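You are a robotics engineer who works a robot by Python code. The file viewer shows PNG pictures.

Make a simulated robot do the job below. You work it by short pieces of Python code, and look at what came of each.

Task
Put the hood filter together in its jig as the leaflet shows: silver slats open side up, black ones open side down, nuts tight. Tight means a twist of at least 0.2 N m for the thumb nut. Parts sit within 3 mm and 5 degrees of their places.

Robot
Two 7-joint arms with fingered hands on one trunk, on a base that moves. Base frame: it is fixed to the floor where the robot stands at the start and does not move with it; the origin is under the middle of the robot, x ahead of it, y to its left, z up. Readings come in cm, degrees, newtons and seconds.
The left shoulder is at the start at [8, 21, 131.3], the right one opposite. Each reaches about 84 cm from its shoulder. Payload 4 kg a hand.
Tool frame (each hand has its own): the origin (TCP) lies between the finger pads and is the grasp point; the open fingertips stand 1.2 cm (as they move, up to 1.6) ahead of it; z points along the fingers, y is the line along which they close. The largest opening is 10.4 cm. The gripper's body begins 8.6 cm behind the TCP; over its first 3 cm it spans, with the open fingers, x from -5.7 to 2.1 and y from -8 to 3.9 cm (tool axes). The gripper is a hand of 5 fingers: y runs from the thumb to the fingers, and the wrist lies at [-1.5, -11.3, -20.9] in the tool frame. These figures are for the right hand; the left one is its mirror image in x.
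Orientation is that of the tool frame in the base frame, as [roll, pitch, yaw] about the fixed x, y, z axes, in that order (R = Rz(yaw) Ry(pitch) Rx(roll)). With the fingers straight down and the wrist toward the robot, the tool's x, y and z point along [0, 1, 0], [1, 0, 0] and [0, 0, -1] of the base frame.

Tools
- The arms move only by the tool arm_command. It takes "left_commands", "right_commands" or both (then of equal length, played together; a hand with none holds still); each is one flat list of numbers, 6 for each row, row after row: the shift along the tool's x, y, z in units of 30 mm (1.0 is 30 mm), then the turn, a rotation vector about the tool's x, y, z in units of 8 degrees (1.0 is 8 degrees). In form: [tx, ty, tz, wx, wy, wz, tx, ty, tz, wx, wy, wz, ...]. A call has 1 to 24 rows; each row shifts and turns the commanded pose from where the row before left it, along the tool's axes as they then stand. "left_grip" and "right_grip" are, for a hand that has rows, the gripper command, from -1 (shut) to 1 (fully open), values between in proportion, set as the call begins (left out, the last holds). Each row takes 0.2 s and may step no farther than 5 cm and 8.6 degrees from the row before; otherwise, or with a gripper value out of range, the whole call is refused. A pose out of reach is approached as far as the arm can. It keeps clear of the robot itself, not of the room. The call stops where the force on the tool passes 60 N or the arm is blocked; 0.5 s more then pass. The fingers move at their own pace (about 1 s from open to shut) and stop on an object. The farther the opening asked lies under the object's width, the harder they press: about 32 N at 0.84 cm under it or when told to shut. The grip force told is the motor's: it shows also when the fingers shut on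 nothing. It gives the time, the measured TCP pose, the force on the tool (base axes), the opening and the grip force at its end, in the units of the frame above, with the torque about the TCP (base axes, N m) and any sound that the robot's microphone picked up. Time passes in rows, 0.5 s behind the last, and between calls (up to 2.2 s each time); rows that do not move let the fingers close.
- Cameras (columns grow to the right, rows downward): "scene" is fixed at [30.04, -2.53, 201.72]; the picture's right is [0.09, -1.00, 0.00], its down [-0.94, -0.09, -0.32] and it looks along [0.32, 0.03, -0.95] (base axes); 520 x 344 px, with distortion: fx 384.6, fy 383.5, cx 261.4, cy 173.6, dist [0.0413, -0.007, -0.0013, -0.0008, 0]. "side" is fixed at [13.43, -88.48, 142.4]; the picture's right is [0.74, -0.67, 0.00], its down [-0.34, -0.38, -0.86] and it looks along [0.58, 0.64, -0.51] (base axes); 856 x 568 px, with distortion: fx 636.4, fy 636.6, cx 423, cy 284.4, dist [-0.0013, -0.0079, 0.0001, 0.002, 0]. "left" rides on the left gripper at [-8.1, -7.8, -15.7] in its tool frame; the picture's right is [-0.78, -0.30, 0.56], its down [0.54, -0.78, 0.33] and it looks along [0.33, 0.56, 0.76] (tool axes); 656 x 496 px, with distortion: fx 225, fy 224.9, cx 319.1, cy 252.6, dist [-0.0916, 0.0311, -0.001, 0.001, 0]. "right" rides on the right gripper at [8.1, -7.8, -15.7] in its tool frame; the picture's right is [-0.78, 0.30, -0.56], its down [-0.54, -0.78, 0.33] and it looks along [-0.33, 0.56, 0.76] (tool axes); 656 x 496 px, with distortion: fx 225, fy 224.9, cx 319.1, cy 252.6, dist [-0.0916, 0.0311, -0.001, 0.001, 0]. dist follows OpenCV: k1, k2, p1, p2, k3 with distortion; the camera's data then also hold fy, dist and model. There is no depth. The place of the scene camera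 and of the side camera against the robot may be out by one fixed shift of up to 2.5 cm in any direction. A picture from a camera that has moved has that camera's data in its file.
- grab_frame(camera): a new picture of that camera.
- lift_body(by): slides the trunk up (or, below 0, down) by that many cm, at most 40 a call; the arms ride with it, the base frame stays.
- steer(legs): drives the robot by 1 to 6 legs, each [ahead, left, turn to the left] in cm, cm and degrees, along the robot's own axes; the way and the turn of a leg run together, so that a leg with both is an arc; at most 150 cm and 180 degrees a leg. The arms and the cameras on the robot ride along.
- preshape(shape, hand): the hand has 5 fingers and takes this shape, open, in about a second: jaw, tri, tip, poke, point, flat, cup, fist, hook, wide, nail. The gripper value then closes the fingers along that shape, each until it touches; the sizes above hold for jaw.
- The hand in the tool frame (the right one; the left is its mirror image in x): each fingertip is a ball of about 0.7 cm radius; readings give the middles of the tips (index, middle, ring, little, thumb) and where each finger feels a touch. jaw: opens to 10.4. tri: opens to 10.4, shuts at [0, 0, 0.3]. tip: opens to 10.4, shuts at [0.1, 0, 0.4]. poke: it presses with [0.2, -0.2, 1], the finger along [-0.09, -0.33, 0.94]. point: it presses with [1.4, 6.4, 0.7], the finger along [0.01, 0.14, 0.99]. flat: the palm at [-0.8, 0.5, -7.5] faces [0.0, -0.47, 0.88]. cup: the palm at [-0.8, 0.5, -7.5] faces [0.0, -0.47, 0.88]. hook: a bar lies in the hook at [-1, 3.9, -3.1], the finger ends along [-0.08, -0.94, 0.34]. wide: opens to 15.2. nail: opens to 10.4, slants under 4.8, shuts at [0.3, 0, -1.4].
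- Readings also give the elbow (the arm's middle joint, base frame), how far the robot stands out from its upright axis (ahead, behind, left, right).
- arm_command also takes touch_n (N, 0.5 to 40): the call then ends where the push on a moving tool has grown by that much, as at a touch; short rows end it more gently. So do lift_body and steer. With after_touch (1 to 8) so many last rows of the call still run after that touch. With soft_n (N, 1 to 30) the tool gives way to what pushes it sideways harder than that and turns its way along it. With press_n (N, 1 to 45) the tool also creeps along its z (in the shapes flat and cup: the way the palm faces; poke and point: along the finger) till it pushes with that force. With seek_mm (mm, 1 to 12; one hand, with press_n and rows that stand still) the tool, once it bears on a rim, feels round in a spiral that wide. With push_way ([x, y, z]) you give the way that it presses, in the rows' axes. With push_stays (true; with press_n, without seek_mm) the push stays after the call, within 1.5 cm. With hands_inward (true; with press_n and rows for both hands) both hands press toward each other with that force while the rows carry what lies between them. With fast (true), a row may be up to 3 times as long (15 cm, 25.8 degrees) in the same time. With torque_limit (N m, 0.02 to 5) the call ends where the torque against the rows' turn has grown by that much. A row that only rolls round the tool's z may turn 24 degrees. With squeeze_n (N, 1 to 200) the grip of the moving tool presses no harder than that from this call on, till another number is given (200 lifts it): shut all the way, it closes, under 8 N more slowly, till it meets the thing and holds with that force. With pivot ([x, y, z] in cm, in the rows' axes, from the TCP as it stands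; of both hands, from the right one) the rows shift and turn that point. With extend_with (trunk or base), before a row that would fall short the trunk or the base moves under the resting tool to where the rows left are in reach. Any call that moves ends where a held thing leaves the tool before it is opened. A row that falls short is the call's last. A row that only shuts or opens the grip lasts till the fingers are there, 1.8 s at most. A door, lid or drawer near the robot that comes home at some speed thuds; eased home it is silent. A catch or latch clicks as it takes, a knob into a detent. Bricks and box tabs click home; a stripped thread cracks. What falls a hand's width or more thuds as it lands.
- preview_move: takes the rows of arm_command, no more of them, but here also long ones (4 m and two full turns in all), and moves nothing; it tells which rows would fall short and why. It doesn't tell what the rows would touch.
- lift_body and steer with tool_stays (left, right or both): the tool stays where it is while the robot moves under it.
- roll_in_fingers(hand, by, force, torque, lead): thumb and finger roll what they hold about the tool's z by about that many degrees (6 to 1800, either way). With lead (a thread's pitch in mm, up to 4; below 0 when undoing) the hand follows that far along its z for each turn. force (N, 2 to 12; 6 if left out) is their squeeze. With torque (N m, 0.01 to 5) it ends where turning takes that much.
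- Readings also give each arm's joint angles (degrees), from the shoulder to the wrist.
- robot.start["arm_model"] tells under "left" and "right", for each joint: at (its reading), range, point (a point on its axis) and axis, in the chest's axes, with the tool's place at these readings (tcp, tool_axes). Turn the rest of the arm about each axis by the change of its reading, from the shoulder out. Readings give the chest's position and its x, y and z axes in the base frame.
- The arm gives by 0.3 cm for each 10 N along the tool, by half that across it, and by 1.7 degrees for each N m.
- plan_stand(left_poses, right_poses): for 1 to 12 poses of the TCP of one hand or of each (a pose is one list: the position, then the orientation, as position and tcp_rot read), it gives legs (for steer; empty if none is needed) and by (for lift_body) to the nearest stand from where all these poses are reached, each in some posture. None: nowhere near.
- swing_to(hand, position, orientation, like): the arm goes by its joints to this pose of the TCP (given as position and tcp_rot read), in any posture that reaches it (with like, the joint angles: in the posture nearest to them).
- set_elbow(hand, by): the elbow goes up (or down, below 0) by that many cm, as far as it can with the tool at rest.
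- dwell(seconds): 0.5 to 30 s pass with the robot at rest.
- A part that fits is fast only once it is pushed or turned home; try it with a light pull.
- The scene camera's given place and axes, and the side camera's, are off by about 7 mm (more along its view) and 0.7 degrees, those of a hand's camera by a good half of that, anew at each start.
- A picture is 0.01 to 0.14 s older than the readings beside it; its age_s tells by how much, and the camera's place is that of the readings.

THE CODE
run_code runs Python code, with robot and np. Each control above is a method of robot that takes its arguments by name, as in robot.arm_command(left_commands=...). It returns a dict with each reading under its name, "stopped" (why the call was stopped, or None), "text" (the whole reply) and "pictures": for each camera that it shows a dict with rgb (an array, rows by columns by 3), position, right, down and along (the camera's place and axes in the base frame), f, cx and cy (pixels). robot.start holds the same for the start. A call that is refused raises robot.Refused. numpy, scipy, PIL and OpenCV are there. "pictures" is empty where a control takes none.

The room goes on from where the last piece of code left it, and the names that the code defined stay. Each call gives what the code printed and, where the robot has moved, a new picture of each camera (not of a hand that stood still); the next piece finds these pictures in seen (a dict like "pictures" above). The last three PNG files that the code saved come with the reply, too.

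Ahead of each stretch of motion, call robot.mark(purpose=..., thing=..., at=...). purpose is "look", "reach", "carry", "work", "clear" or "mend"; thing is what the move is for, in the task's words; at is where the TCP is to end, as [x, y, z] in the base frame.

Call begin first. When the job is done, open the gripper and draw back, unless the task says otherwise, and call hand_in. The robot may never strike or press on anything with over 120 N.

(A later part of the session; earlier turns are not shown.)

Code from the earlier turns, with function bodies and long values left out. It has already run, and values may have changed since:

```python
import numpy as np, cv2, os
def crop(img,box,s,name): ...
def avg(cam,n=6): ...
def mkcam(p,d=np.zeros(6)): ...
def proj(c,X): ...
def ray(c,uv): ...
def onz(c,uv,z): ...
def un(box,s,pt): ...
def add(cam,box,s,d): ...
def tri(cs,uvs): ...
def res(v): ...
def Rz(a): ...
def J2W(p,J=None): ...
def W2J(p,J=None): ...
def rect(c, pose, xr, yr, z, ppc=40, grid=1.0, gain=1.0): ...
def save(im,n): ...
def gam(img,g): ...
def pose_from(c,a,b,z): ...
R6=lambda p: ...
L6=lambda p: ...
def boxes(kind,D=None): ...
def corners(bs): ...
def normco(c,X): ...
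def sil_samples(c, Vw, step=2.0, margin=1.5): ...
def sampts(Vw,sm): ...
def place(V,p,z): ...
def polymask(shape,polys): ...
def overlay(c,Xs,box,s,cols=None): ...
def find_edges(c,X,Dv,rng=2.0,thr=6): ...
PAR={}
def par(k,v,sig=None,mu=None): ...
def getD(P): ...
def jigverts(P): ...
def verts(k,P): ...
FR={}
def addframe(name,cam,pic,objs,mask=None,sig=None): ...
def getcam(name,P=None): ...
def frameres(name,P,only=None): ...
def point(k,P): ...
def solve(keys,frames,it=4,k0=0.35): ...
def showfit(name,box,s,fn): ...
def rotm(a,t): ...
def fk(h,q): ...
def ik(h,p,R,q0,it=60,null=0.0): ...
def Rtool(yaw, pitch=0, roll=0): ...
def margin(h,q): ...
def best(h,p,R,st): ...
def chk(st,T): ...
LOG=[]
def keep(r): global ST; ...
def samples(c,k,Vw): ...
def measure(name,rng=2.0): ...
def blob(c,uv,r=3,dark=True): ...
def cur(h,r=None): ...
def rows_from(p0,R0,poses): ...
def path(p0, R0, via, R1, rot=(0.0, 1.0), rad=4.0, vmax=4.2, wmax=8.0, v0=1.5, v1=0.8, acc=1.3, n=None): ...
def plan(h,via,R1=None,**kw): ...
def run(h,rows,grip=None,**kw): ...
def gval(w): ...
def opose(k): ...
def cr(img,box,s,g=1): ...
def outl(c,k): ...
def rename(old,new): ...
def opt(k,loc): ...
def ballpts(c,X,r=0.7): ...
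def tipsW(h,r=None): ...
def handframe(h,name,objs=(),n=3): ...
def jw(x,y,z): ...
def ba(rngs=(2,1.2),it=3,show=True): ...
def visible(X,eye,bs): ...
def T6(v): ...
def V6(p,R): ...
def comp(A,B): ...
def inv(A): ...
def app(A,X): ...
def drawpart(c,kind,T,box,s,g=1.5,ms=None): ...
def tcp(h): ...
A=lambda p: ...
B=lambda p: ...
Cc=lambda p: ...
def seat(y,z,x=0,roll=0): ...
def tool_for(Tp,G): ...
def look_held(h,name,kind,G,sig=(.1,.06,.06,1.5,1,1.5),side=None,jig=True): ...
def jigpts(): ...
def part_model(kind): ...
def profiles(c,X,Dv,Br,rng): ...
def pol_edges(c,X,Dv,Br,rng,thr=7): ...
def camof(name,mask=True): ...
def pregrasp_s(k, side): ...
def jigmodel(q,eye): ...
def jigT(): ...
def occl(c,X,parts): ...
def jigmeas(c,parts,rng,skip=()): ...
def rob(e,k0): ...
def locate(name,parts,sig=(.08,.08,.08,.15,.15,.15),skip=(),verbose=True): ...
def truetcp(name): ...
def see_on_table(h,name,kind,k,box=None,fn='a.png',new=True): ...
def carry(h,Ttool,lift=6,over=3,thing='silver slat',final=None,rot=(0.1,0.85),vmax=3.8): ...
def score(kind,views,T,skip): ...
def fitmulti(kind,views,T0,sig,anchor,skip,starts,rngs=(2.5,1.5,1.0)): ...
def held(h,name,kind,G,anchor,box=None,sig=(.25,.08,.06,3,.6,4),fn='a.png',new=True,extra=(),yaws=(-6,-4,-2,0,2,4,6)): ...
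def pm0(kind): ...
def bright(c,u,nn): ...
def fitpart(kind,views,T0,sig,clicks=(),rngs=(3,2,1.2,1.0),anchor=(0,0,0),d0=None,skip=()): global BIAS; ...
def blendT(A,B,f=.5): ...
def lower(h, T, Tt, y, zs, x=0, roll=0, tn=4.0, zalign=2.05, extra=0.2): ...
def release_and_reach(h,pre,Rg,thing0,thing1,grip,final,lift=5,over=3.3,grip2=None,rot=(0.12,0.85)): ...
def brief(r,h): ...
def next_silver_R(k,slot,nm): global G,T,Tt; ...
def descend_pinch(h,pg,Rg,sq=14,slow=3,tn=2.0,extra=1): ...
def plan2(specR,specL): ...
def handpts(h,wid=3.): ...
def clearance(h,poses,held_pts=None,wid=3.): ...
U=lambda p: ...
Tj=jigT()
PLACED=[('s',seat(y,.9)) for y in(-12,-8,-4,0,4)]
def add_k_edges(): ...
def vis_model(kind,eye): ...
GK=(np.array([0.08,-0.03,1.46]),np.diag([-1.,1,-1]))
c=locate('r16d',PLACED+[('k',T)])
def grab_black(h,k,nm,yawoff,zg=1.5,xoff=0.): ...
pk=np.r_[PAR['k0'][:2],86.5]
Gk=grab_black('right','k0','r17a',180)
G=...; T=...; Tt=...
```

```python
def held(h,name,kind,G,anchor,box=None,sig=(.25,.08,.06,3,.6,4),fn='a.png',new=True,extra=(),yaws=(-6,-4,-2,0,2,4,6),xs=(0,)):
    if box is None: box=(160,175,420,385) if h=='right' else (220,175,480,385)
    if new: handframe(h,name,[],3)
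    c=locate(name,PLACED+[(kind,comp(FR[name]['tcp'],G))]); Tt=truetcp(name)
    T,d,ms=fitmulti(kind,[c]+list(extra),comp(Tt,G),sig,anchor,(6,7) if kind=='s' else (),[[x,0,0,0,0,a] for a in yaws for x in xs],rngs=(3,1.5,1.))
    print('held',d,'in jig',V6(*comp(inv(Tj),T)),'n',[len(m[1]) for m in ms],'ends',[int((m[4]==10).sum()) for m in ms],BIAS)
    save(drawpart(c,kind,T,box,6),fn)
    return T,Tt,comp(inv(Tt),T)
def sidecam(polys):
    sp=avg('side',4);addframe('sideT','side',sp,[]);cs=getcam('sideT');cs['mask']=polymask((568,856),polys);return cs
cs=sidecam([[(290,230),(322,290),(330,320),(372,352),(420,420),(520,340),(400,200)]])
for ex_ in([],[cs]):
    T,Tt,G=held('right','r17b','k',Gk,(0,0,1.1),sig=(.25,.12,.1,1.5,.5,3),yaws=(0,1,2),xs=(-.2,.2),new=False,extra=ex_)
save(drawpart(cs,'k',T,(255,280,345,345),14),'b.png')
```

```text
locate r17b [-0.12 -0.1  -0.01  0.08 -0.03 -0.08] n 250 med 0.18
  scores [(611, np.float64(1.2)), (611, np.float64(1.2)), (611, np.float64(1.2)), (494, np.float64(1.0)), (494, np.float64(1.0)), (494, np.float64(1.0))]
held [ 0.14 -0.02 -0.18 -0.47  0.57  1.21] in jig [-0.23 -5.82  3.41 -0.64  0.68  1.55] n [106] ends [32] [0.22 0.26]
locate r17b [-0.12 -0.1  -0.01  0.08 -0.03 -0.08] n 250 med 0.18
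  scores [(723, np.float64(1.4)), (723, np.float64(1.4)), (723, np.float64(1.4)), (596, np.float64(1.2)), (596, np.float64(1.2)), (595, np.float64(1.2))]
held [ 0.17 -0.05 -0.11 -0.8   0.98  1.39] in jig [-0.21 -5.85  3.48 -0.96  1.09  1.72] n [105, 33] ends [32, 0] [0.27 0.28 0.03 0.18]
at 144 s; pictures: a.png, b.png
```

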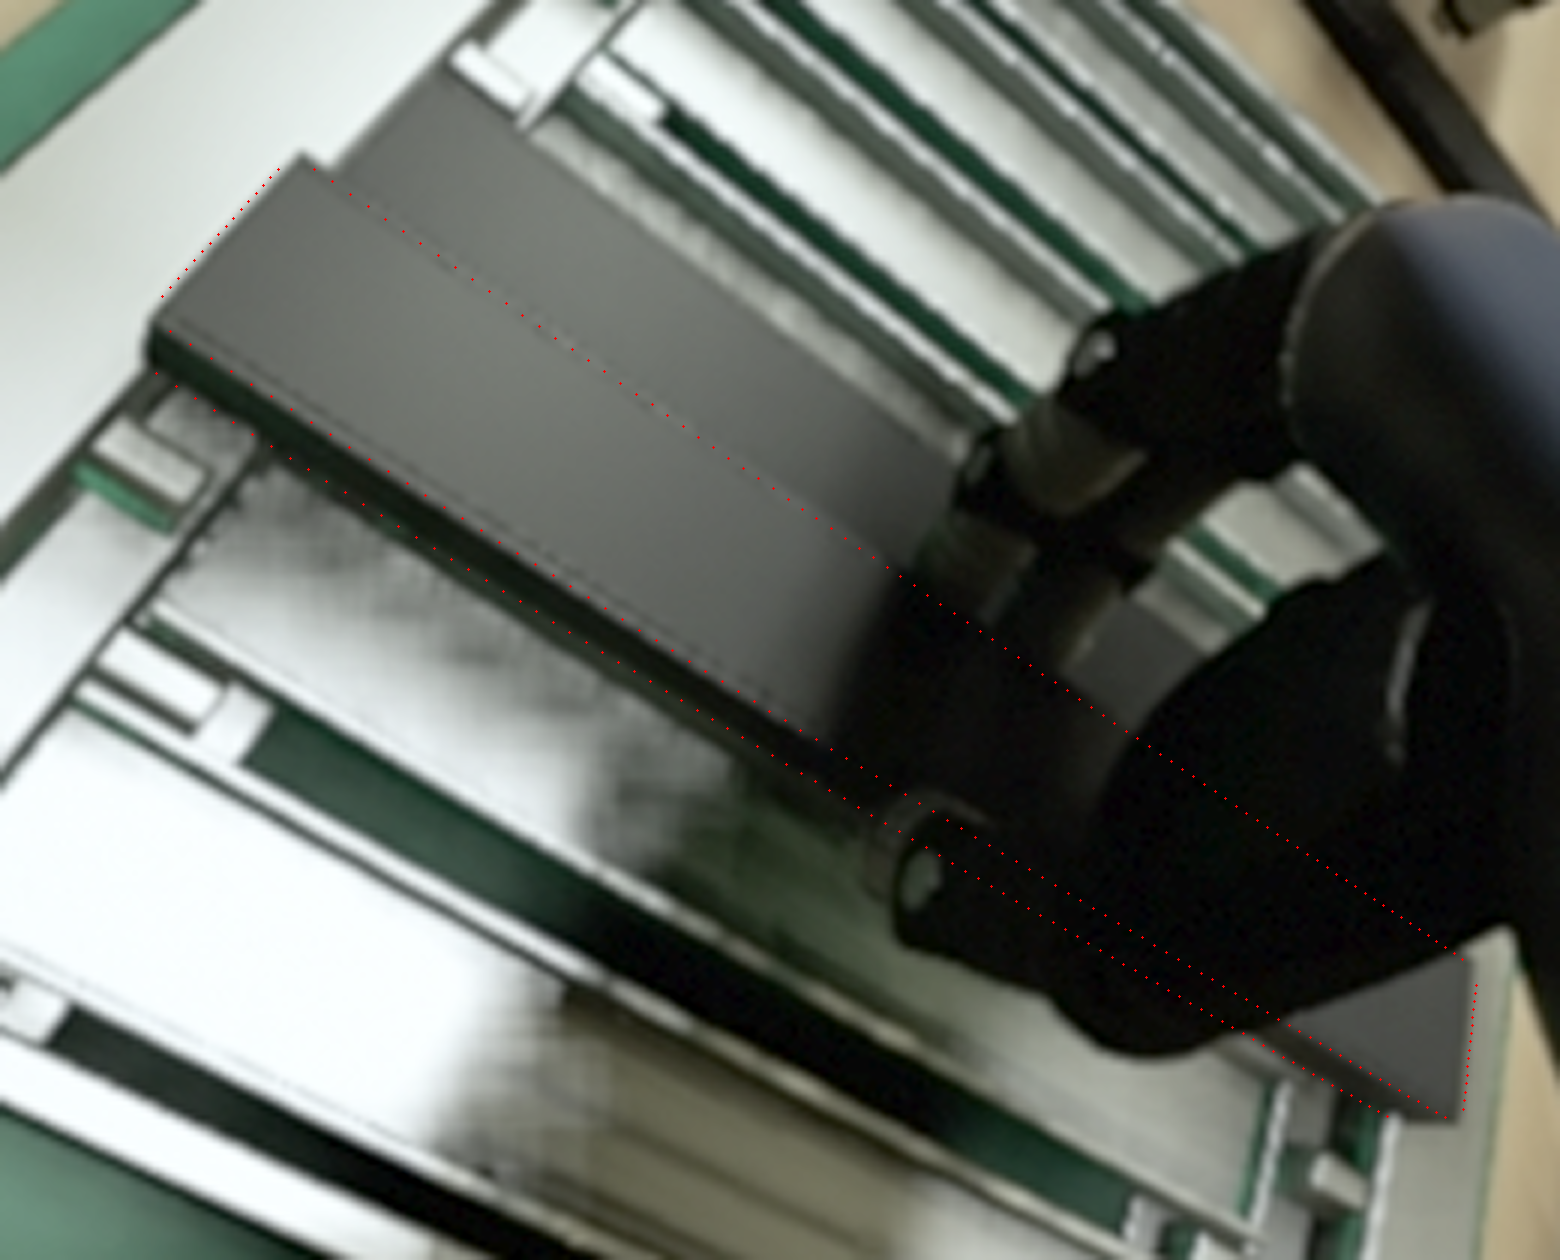

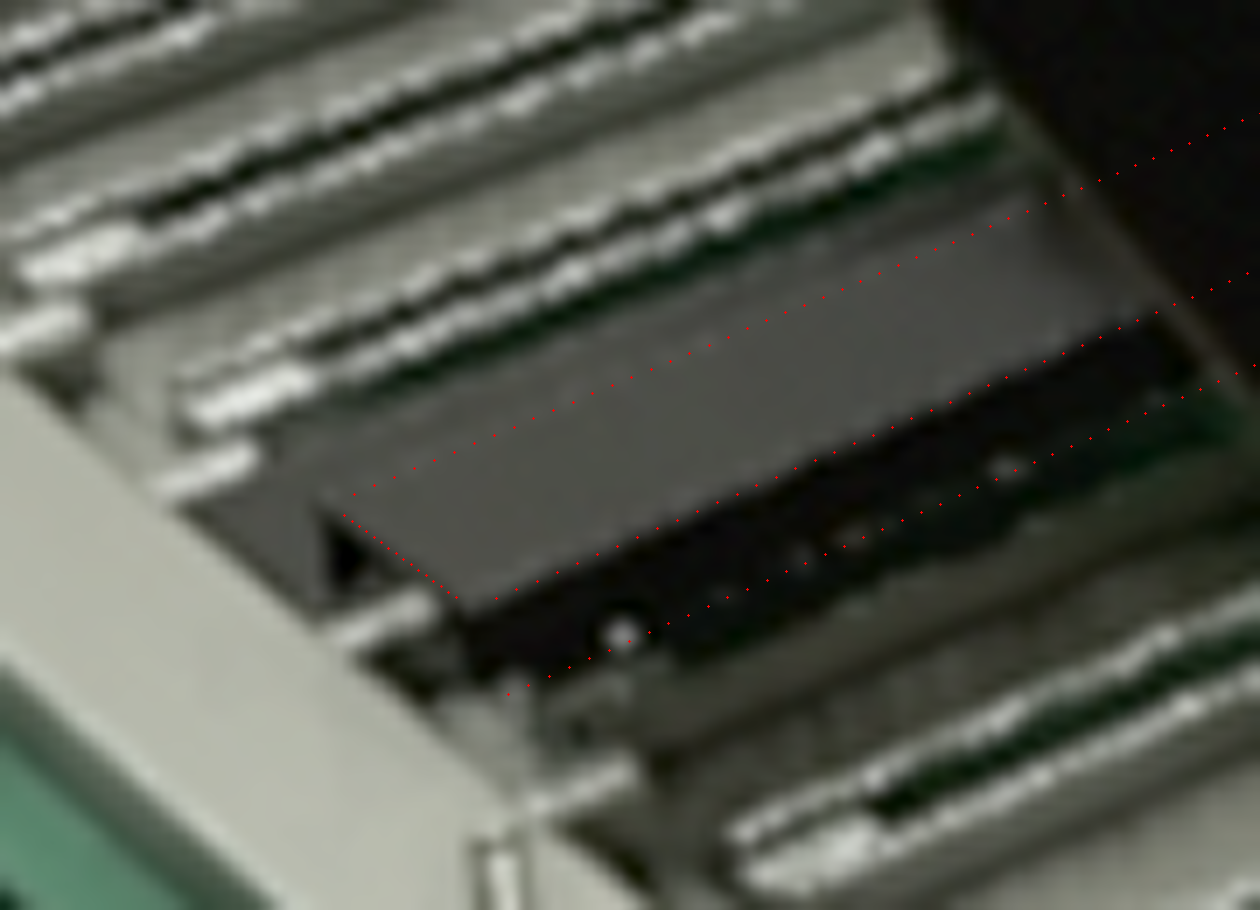

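```python
print(V6(*comp(inv(Tj),T)))
r=lower('right',T,Tt,-6.04,1.95,x=-0.06,tn=4,zalign=2.8,extra=0)
T2,Tt2,G2=held('right','r18','k',G,(0,0,1.1),sig=(.2,.1,.06,1,.3,1.5),yaws=(-1,0,1),xs=(-.1,.1))
crop(FR['r18']['pic']['rgb'],(160,175,420,385),5,'b.png')
```

```text
[-0.21 -5.85  3.48 -0.96  1.09  1.72]
t 146.2 right [ 61.68 -15.51  88.65] [178.7, 1.2, 179.3] F [0.5, -0.4, -0.1] w 2.61 gf 12.1 q [ 29  28 -80  91  51 -65 -41] | stop: stopped in row 8 (right hand): the force on the tool changed by as much as was asked; the commanded pose now l
      ['right_touch: [[0.9, 1.46, 0.39], [-0.93, 1.42, 0.5], -, -, [-0.16, -1.6, 0.31]]']
locate r18 [-0.17  0.05  0.03  0.04 -0.03  0.01] n 252 med 0.21
  scores [(658, np.float64(0.6)), (658, np.float64(0.6)), (658, np.float64(0.6)), (658, np.float64(0.6)), (657, np.float64(0.6)), (657, np.float64(0.6))]
held [-0.09  0.06  0.17  0.81 -0.63  0.62] in jig [-0.11 -6.12  2.23  1.06 -0.38  0.58] n [141] ends [32] [0.07 0.12]
at 146 s; pictures: scene, right, side, a.png, b.png
```

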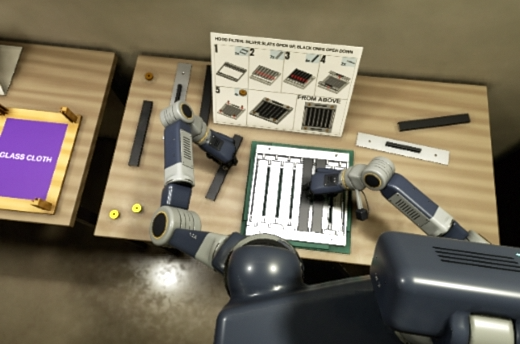

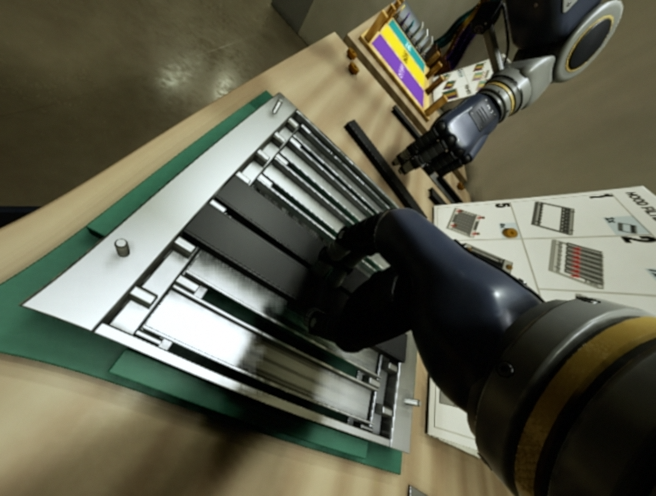

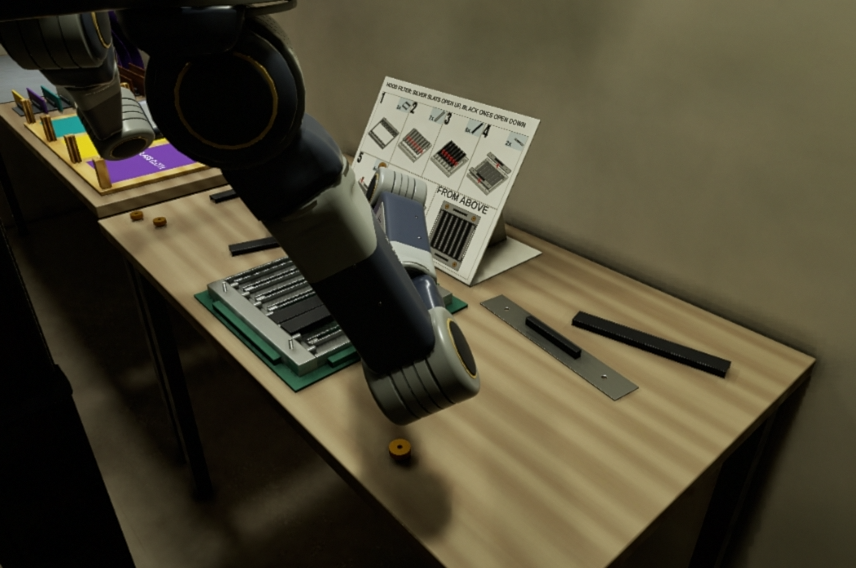

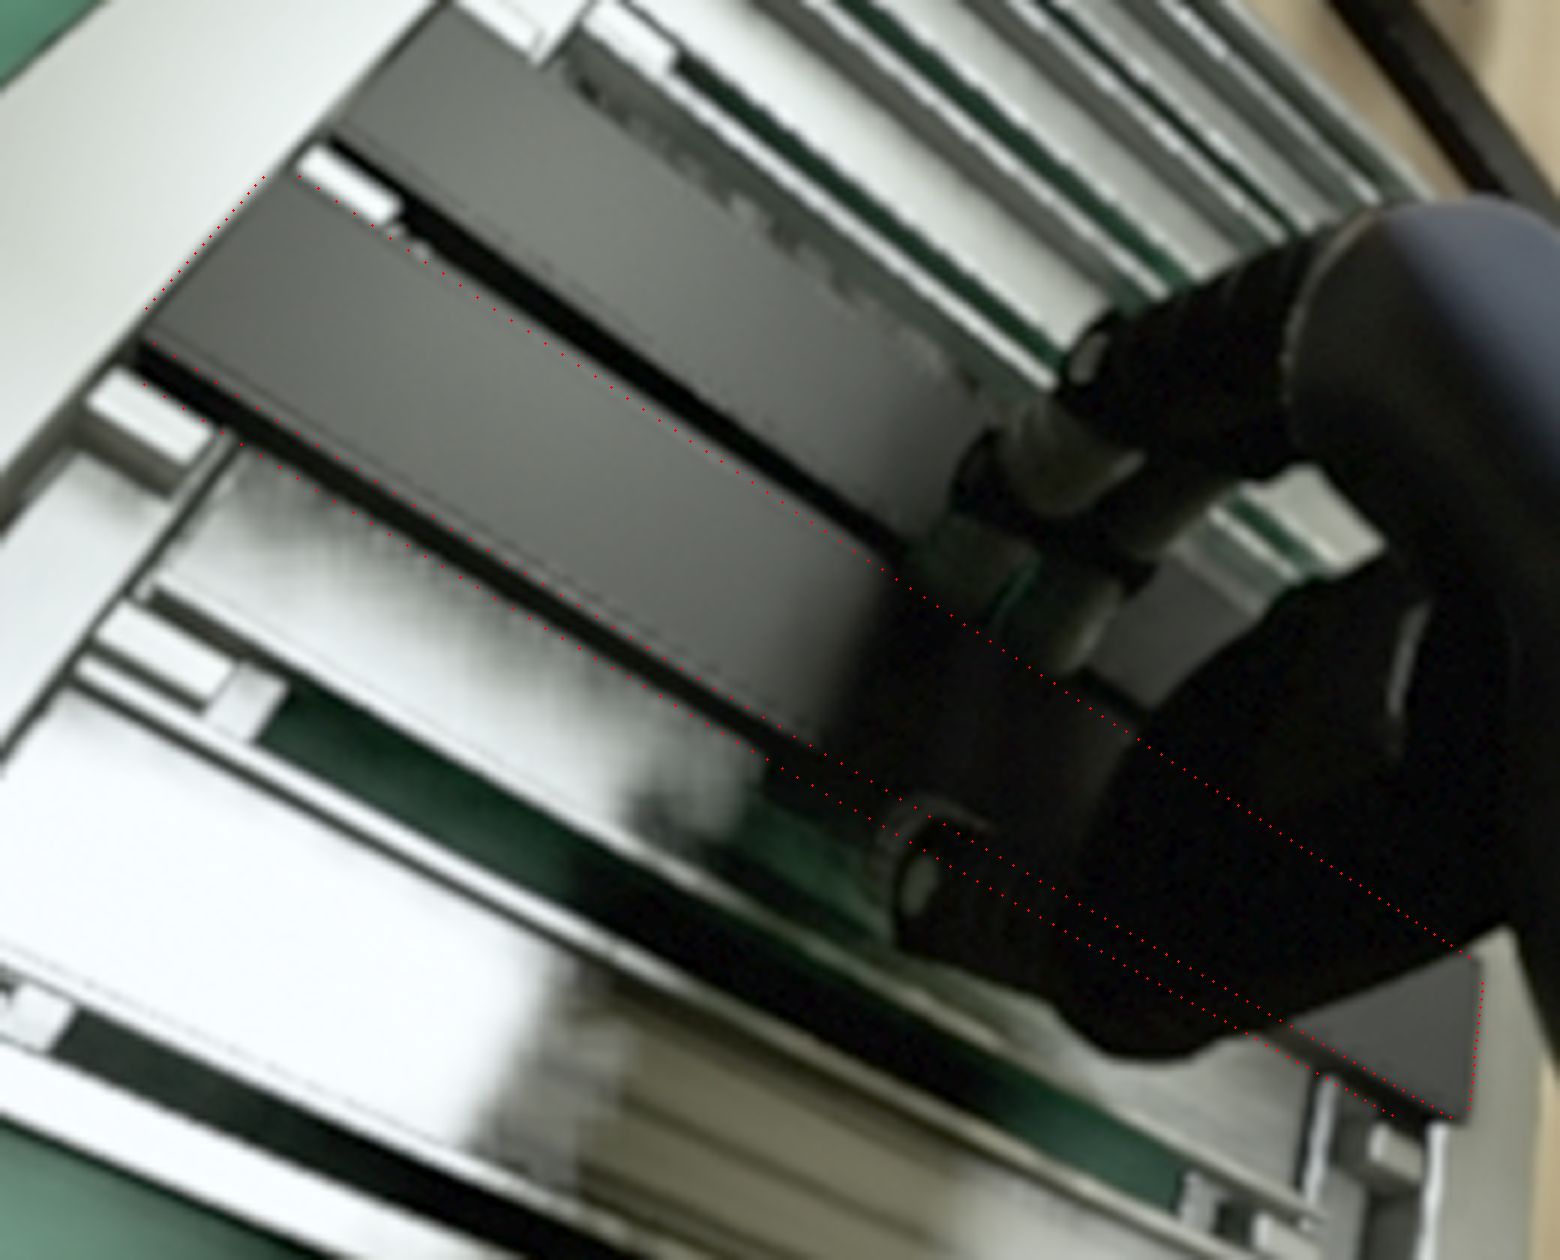

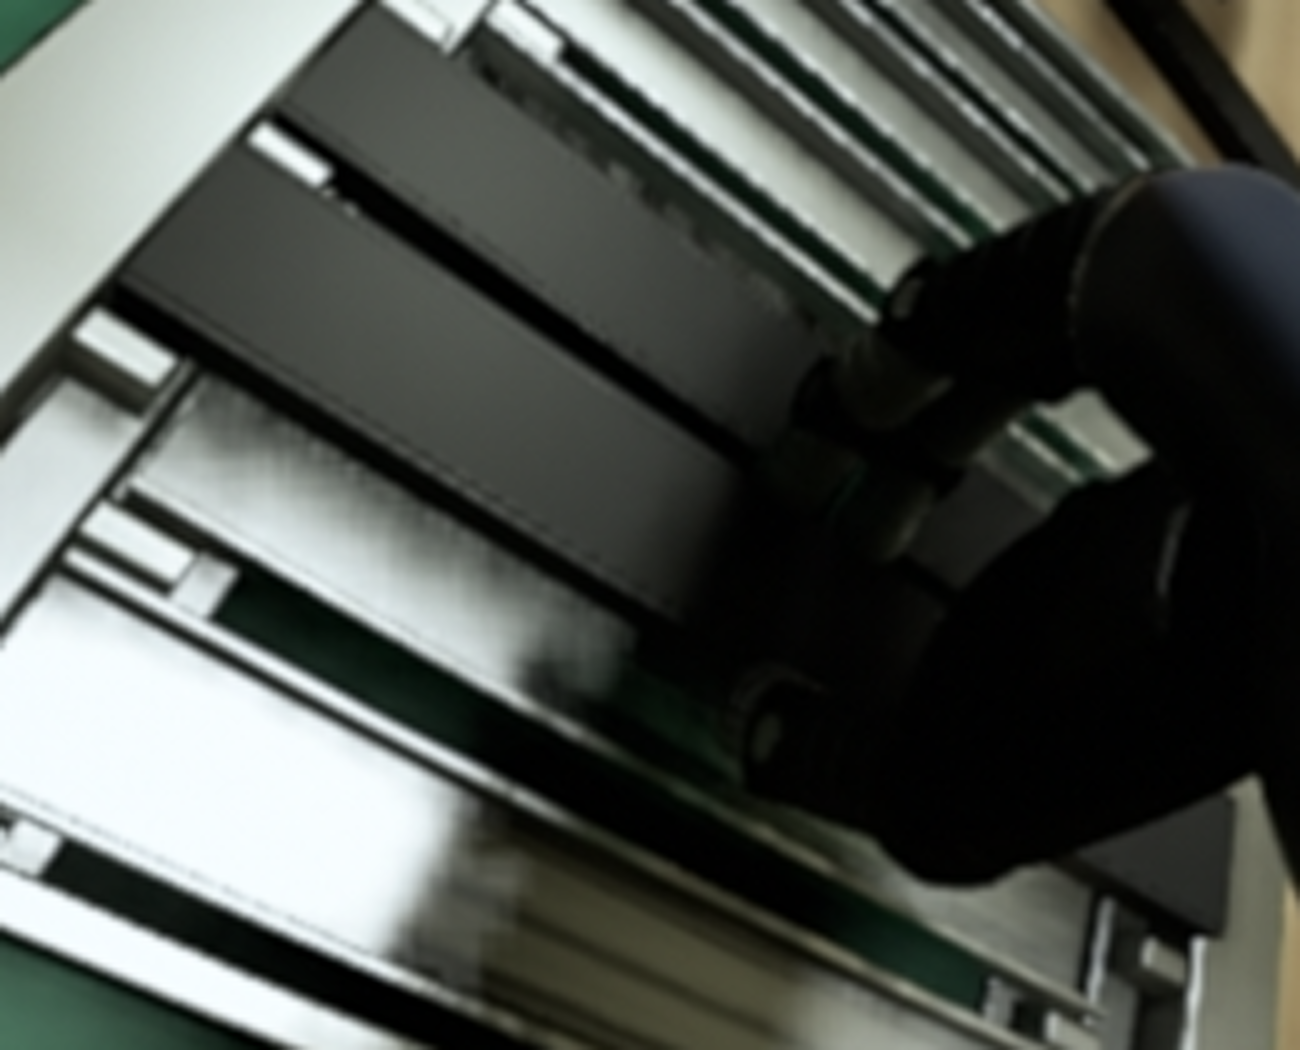

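```python
robot.mark(purpose='carry',thing='black slat',at=[61.7,-15.45,88.35])
r=lower('right',T2,Tt2,-6.03,1.95,x=-0.08,roll=0.6,tn=4,zalign=2.2,extra=0)
T3,Tt3,G3=held('right','r19','k',G2,(0,0,1.1),sig=(.2,.1,.06,1,.3,1.5),yaws=(-1,0,1),xs=(-.1,.1))
print(ST['right_touch'],ST['right_fingertips'])
```

```text
t 147.7 right [ 61.85 -15.47  88.68] [179.2, 1.2, 178.9] F [-0.2, -1.7, 0.3] w 2.56 gf 11.6 q [ 28  28 -80  91  50 -65 -40] | stop: stopped in row 5 (right hand): the force on the tool changed by as much as was asked; the commanded pose now l
      ['right_touch: [[0.95, 1.43, 0.41], [-0.91, 1.43, 0.42], -, -, [-0.08, -1.57, 0.36]]']
locate r19 [-0.06 -0.04  0.06  0.07  0.02 -0.09] n 259 med 0.22
  scores [(613, np.float64(0.6)), (567, np.float64(0.5)), (455, np.float64(0.7)), (453, np.float64(0.7)), (259, np.float64(-0.2)), (156, np.float64(-0.1))]
held [-0.22 -0.17  0.03  0.36 -0.18  0.59] in jig [-0.1  -6.12  2.38  0.93 -0.66  0.84] n [136] ends [32] [0.21 0.24]
[[0.95, 1.43, 0.41], [-0.91, 1.43, 0.42], None, None, [-0.08, -1.57, 0.36]] [[0.86, 1.97, 0.4], [-0.89, 1.89, 0.37], [-2.54, -0.37, -6.48], [-3.74, -0.47, -7.04], [-0.13, -2.13, 0.24]]
at 148 s; pictures: scene, side, a.png
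```

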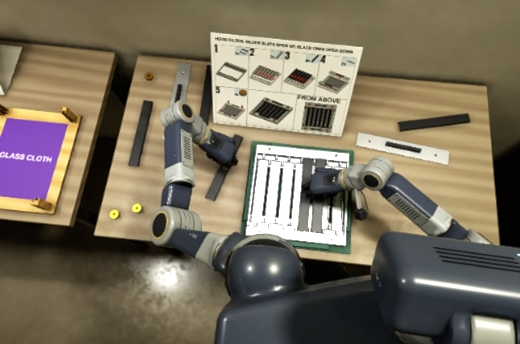

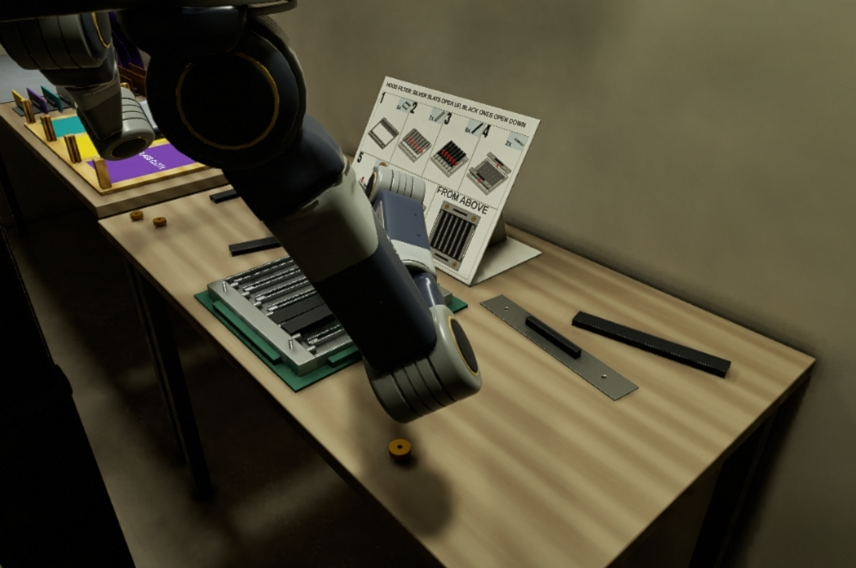

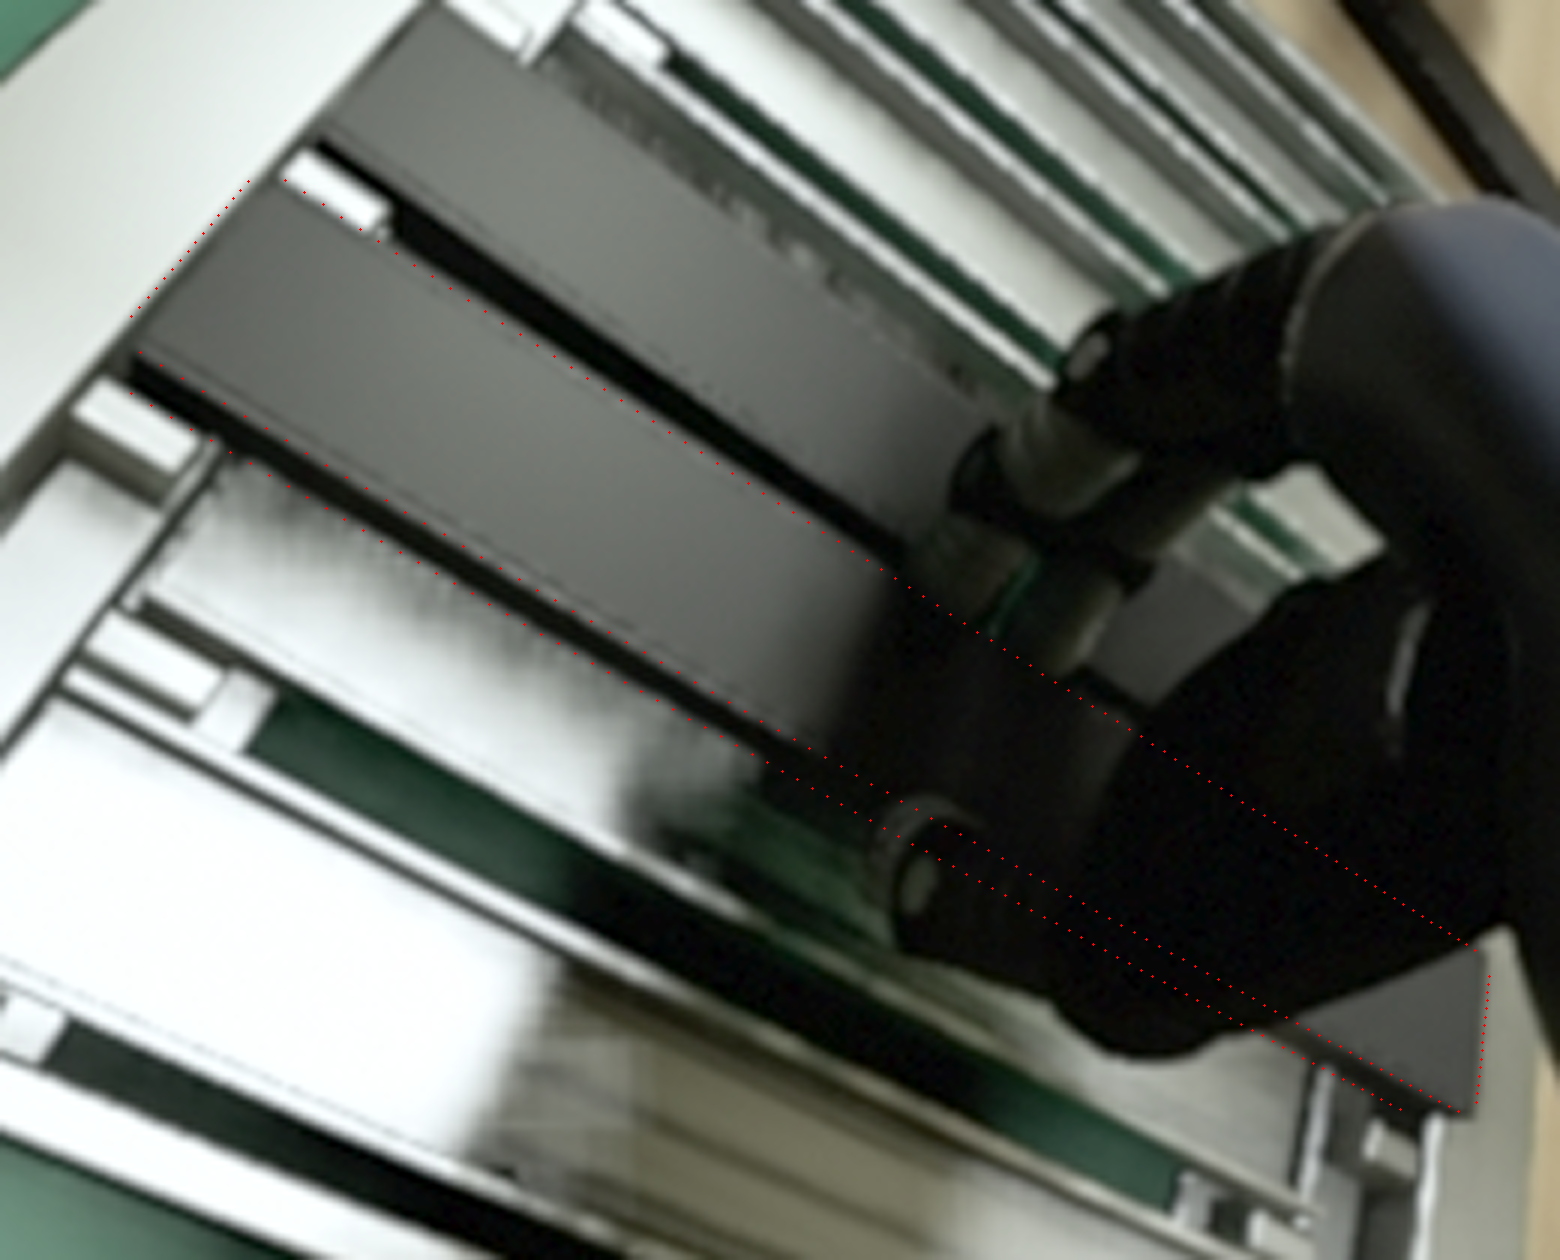

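```python
for l in LOG[-3:]: print(l['t'],l['right_wrist_force'],l['right_wrist_torque'],l['right_position'])
print(ST['stopped'])
cl=handframe('left','l19',[],5)
cl=locate('l19',PLACED+[('k',T3)])
print(proj(cl,app(T3,np.array([[-11.5,0,0],[11.5,0,0],[0,0,0]]))))
u=proj(cl,app(T3,np.array([[-11.5,0,0],[11.5,0,0],[0,0,0]])))
box=(int(u[:,0].min()-30),int(u[:,1].min()-30),int(u[:,0].max()+30),int(u[:,1].max()+30));print(box)
save(drawpart(cl,'k',T3,box,8),'a.png')
save(cl['rgb'],'b.png')
sp=avg('side',5);crop(gam(sp['rgb'],1.5),(250,270,370,370),10,'c.png')
```

```text
143.8 [-0.5, 0.2, -0.6] [-0.04, 0.0, 0.02] [61.57, -15.26, 89.95]
146.2 [0.5, -0.4, -0.1] [0.01, 0.01, -0.04] [61.68, -15.51, 88.65]
147.7 [-0.2, -1.7, 0.3] [-0.02, 0.0, 0.0] [61.85, -15.47, 88.68]
stopped in row 5 (right hand): the force on the tool changed by as much as was asked; the commanded pose now lies on the row's line, as far along as the tool got
locate l19 [ 0.1   0.08 -0.    0.05 -0.03  0.02] n 184 med 0.26
[[308.84  92.53]
 [225.29 194.49]
 [265.21 144.73]]
(195, 62, 338, 224)
at 148 s; pictures: a.png, b.png, c.png
```

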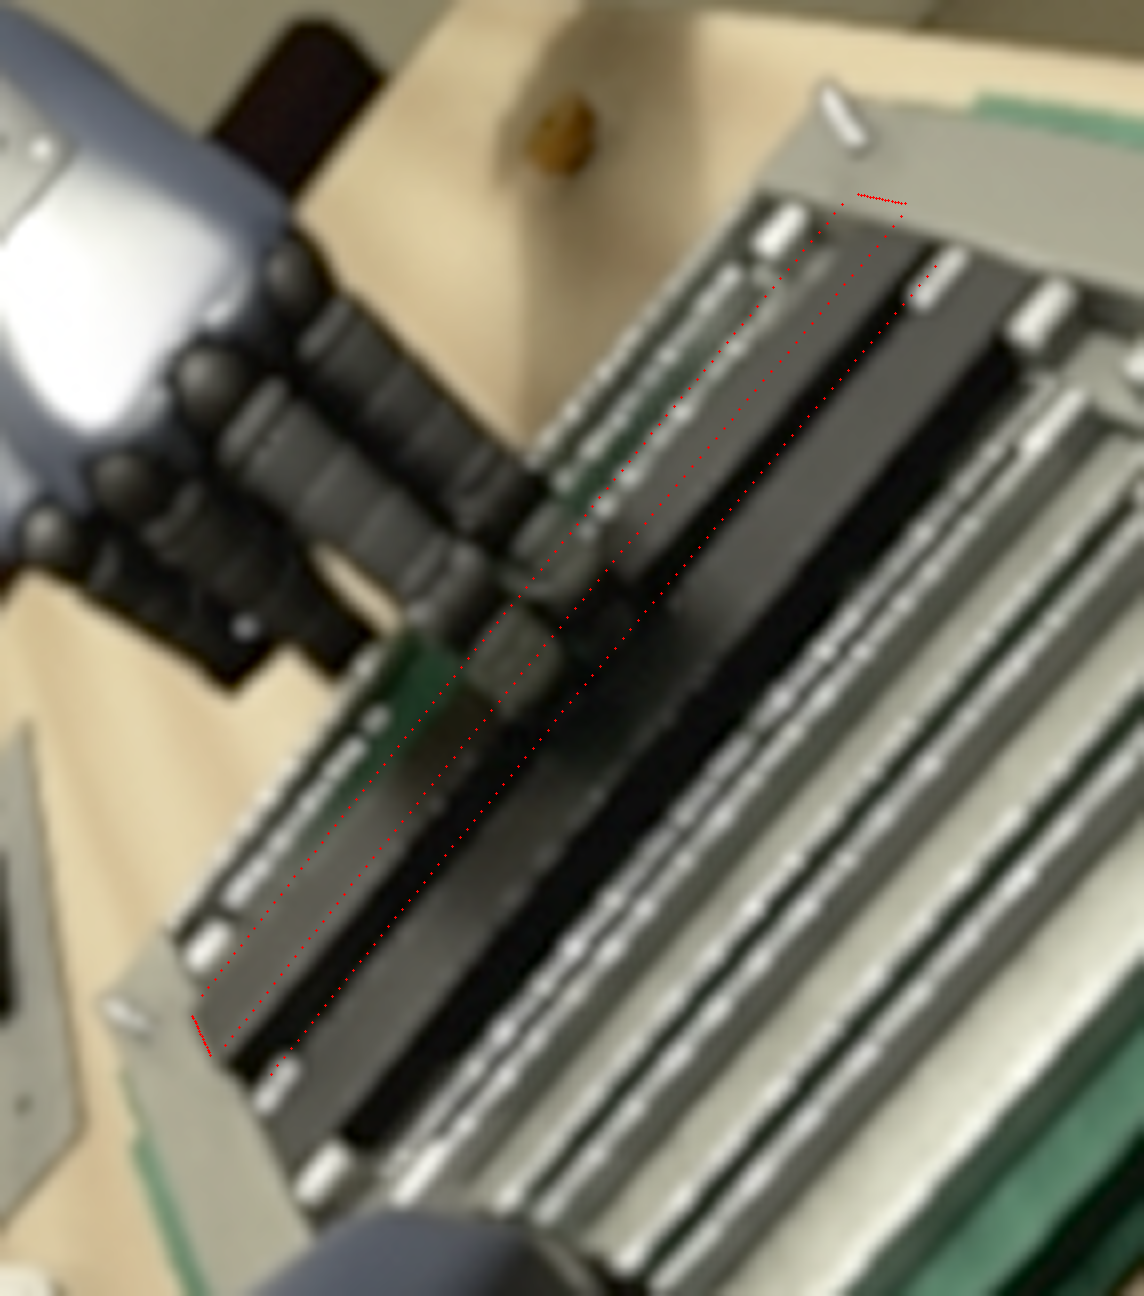

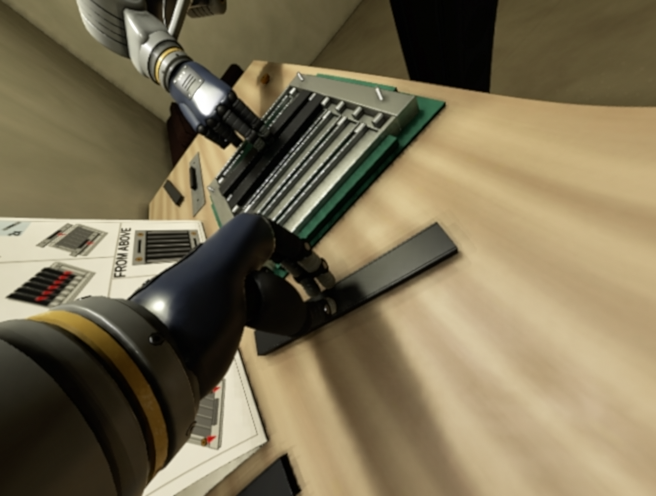

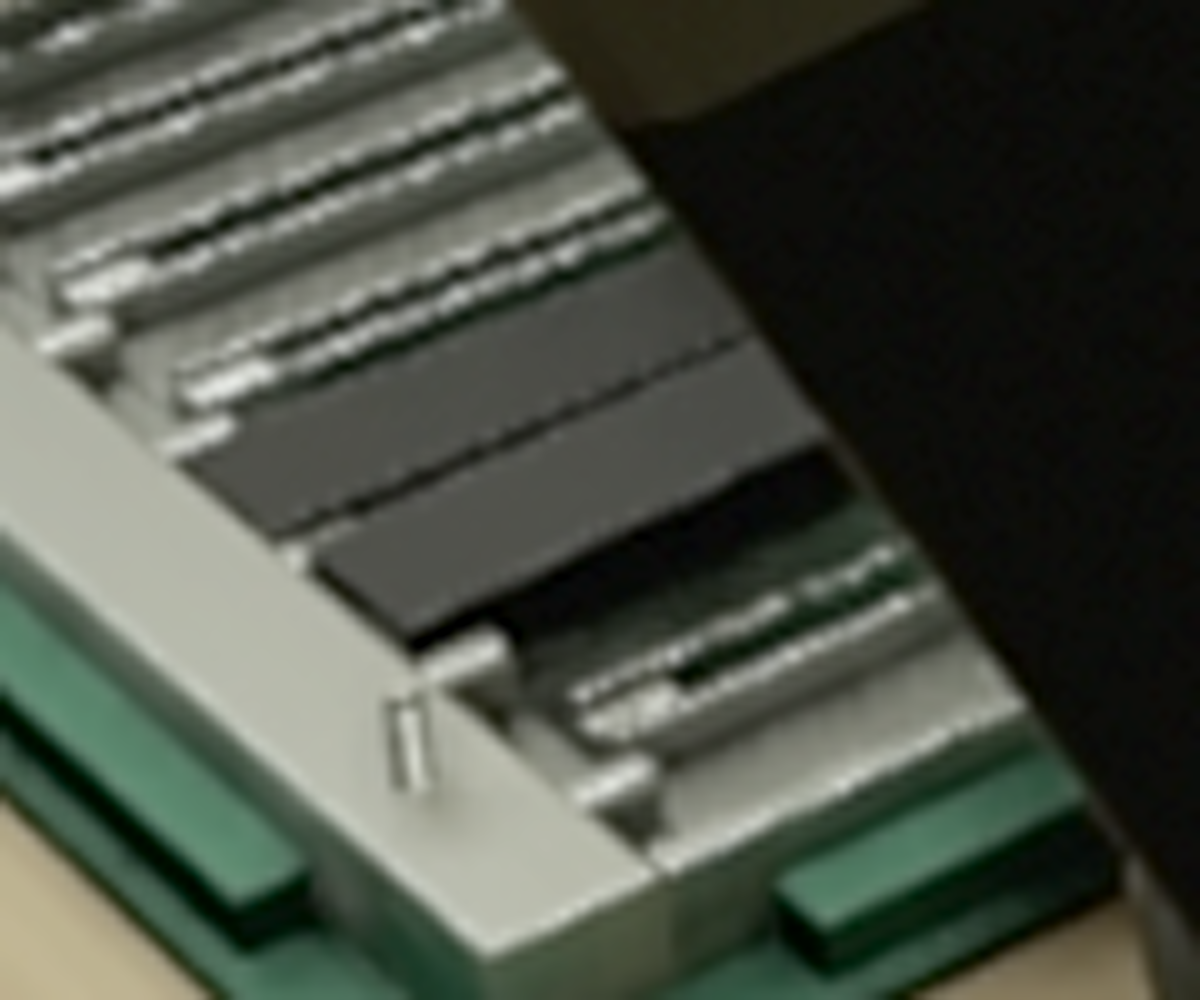

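```python
cl=getcam('l19'); cr_=getcam('r19')
starts=[[0,y,z,0,p,a] for z,y in((0,0),(-.3,.15),(-.5,.2)) for p in(0,-1.5) for a in (-.8,)]
T4,d,ms=fitmulti('k',[cr_,cl],T3,(.25,.25,.5,2,2,2),(0,0,1.1),(),starts,rngs=(3,1.5,1.))
print(V6(*comp(inv(Tj),T4)),[len(m[1]) for m in ms])
save(drawpart(cl,'k',T4,box,8),'a.png');save(drawpart(cr_,'k',T4,(160,175,420,385),5),'b.png')
print(V6(*comp(inv(Tt3),T4)))
```

```text
scores [(1409, np.float64(-0.6)), (1380, np.float64(-0.8)), (1379, np.float64(-0.8)), (1375, np.float64(-0.8)), (1366, np.float64(-0.8)), (1361, np.float64(-0.8))]
[-0.18 -6.02  2.12  0.72 -2.38  0.17] [133, 129]
[   0.09   -0.32    1.51  179.88    1.14 -179.81]
at 148 s; pictures: a.png, b.png
```

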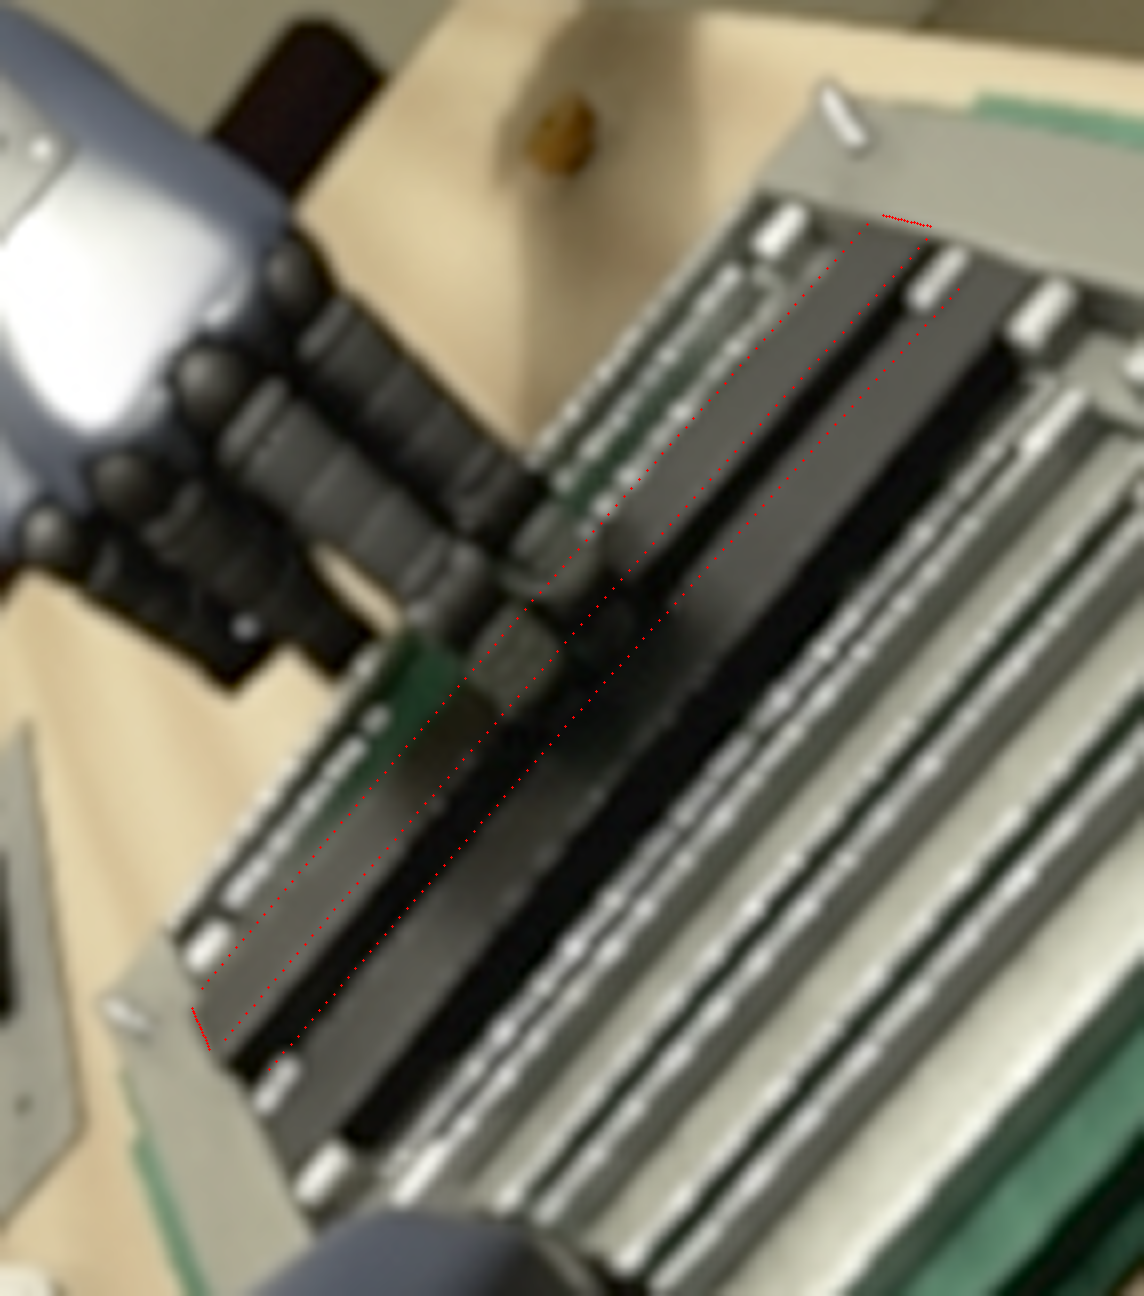

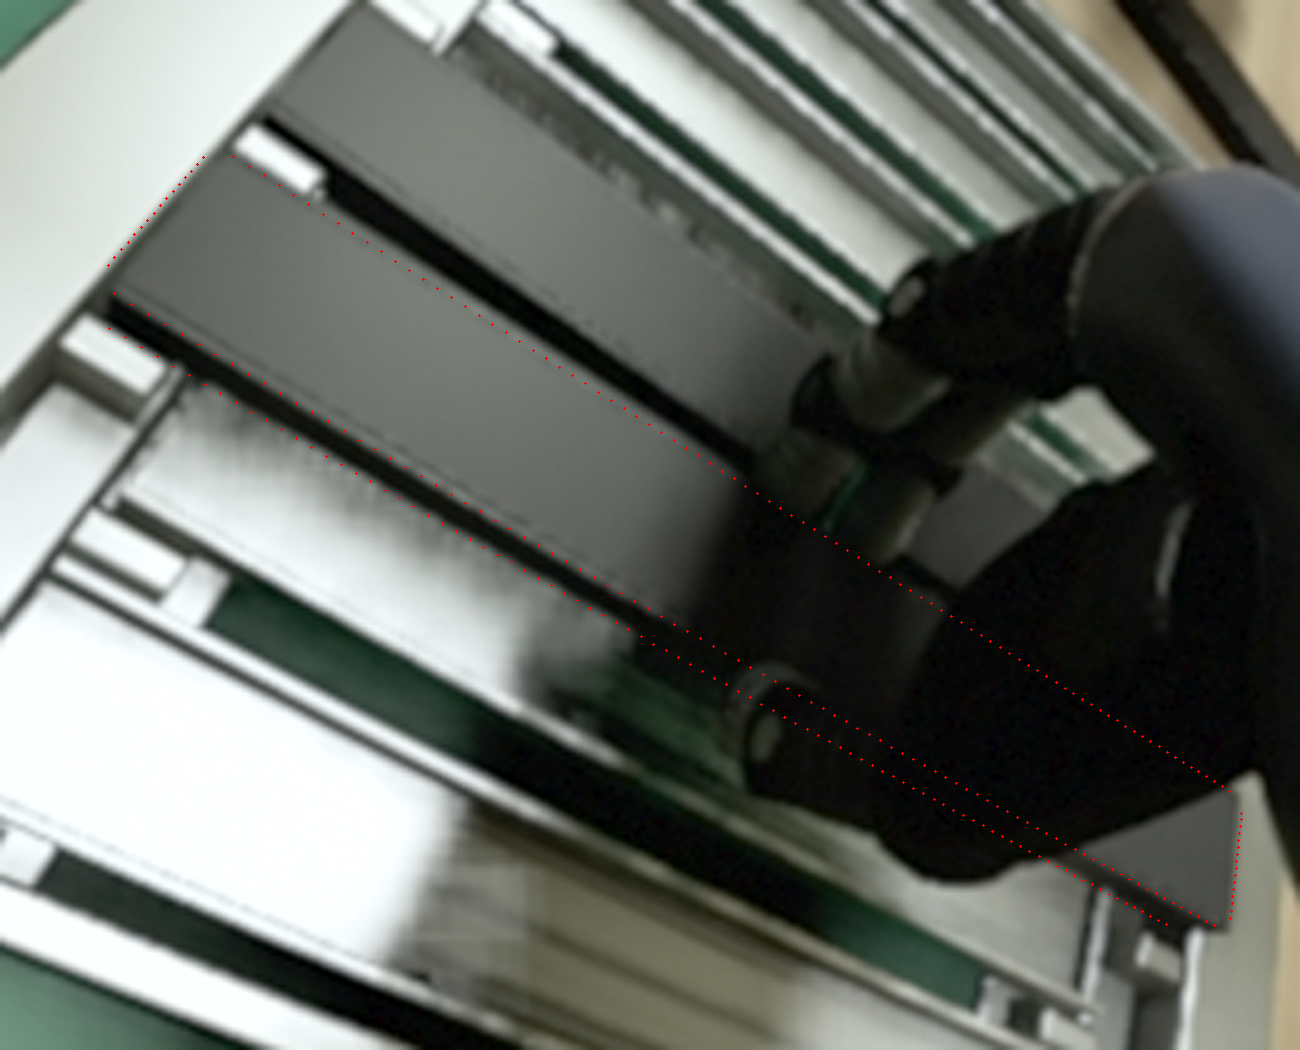

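```python
cr2=handframe('right','r19b',[],8); cr2=locate('r19b',PLACED+[('k',T4)])
b1=(360,315,430,385);b2=(205,165,255,215)
crop(gam(cr2['rgb'],1.6),b1,14,'a.png')
crop(gam(cl['rgb'],1.5),b2,20,'b.png')
A=drawpart(cr2,'k',seat(-6,2.3),b1,10); B=drawpart(cl,'k',seat(-6,2.3),b2,14)
save(np.hstack([A,B]),'c.png')
```

```text
locate r19b [-0.06 -0.04  0.06  0.07  0.02 -0.09] n 253 med 0.23
at 148 s; pictures: a.png, b.png, c.png
```

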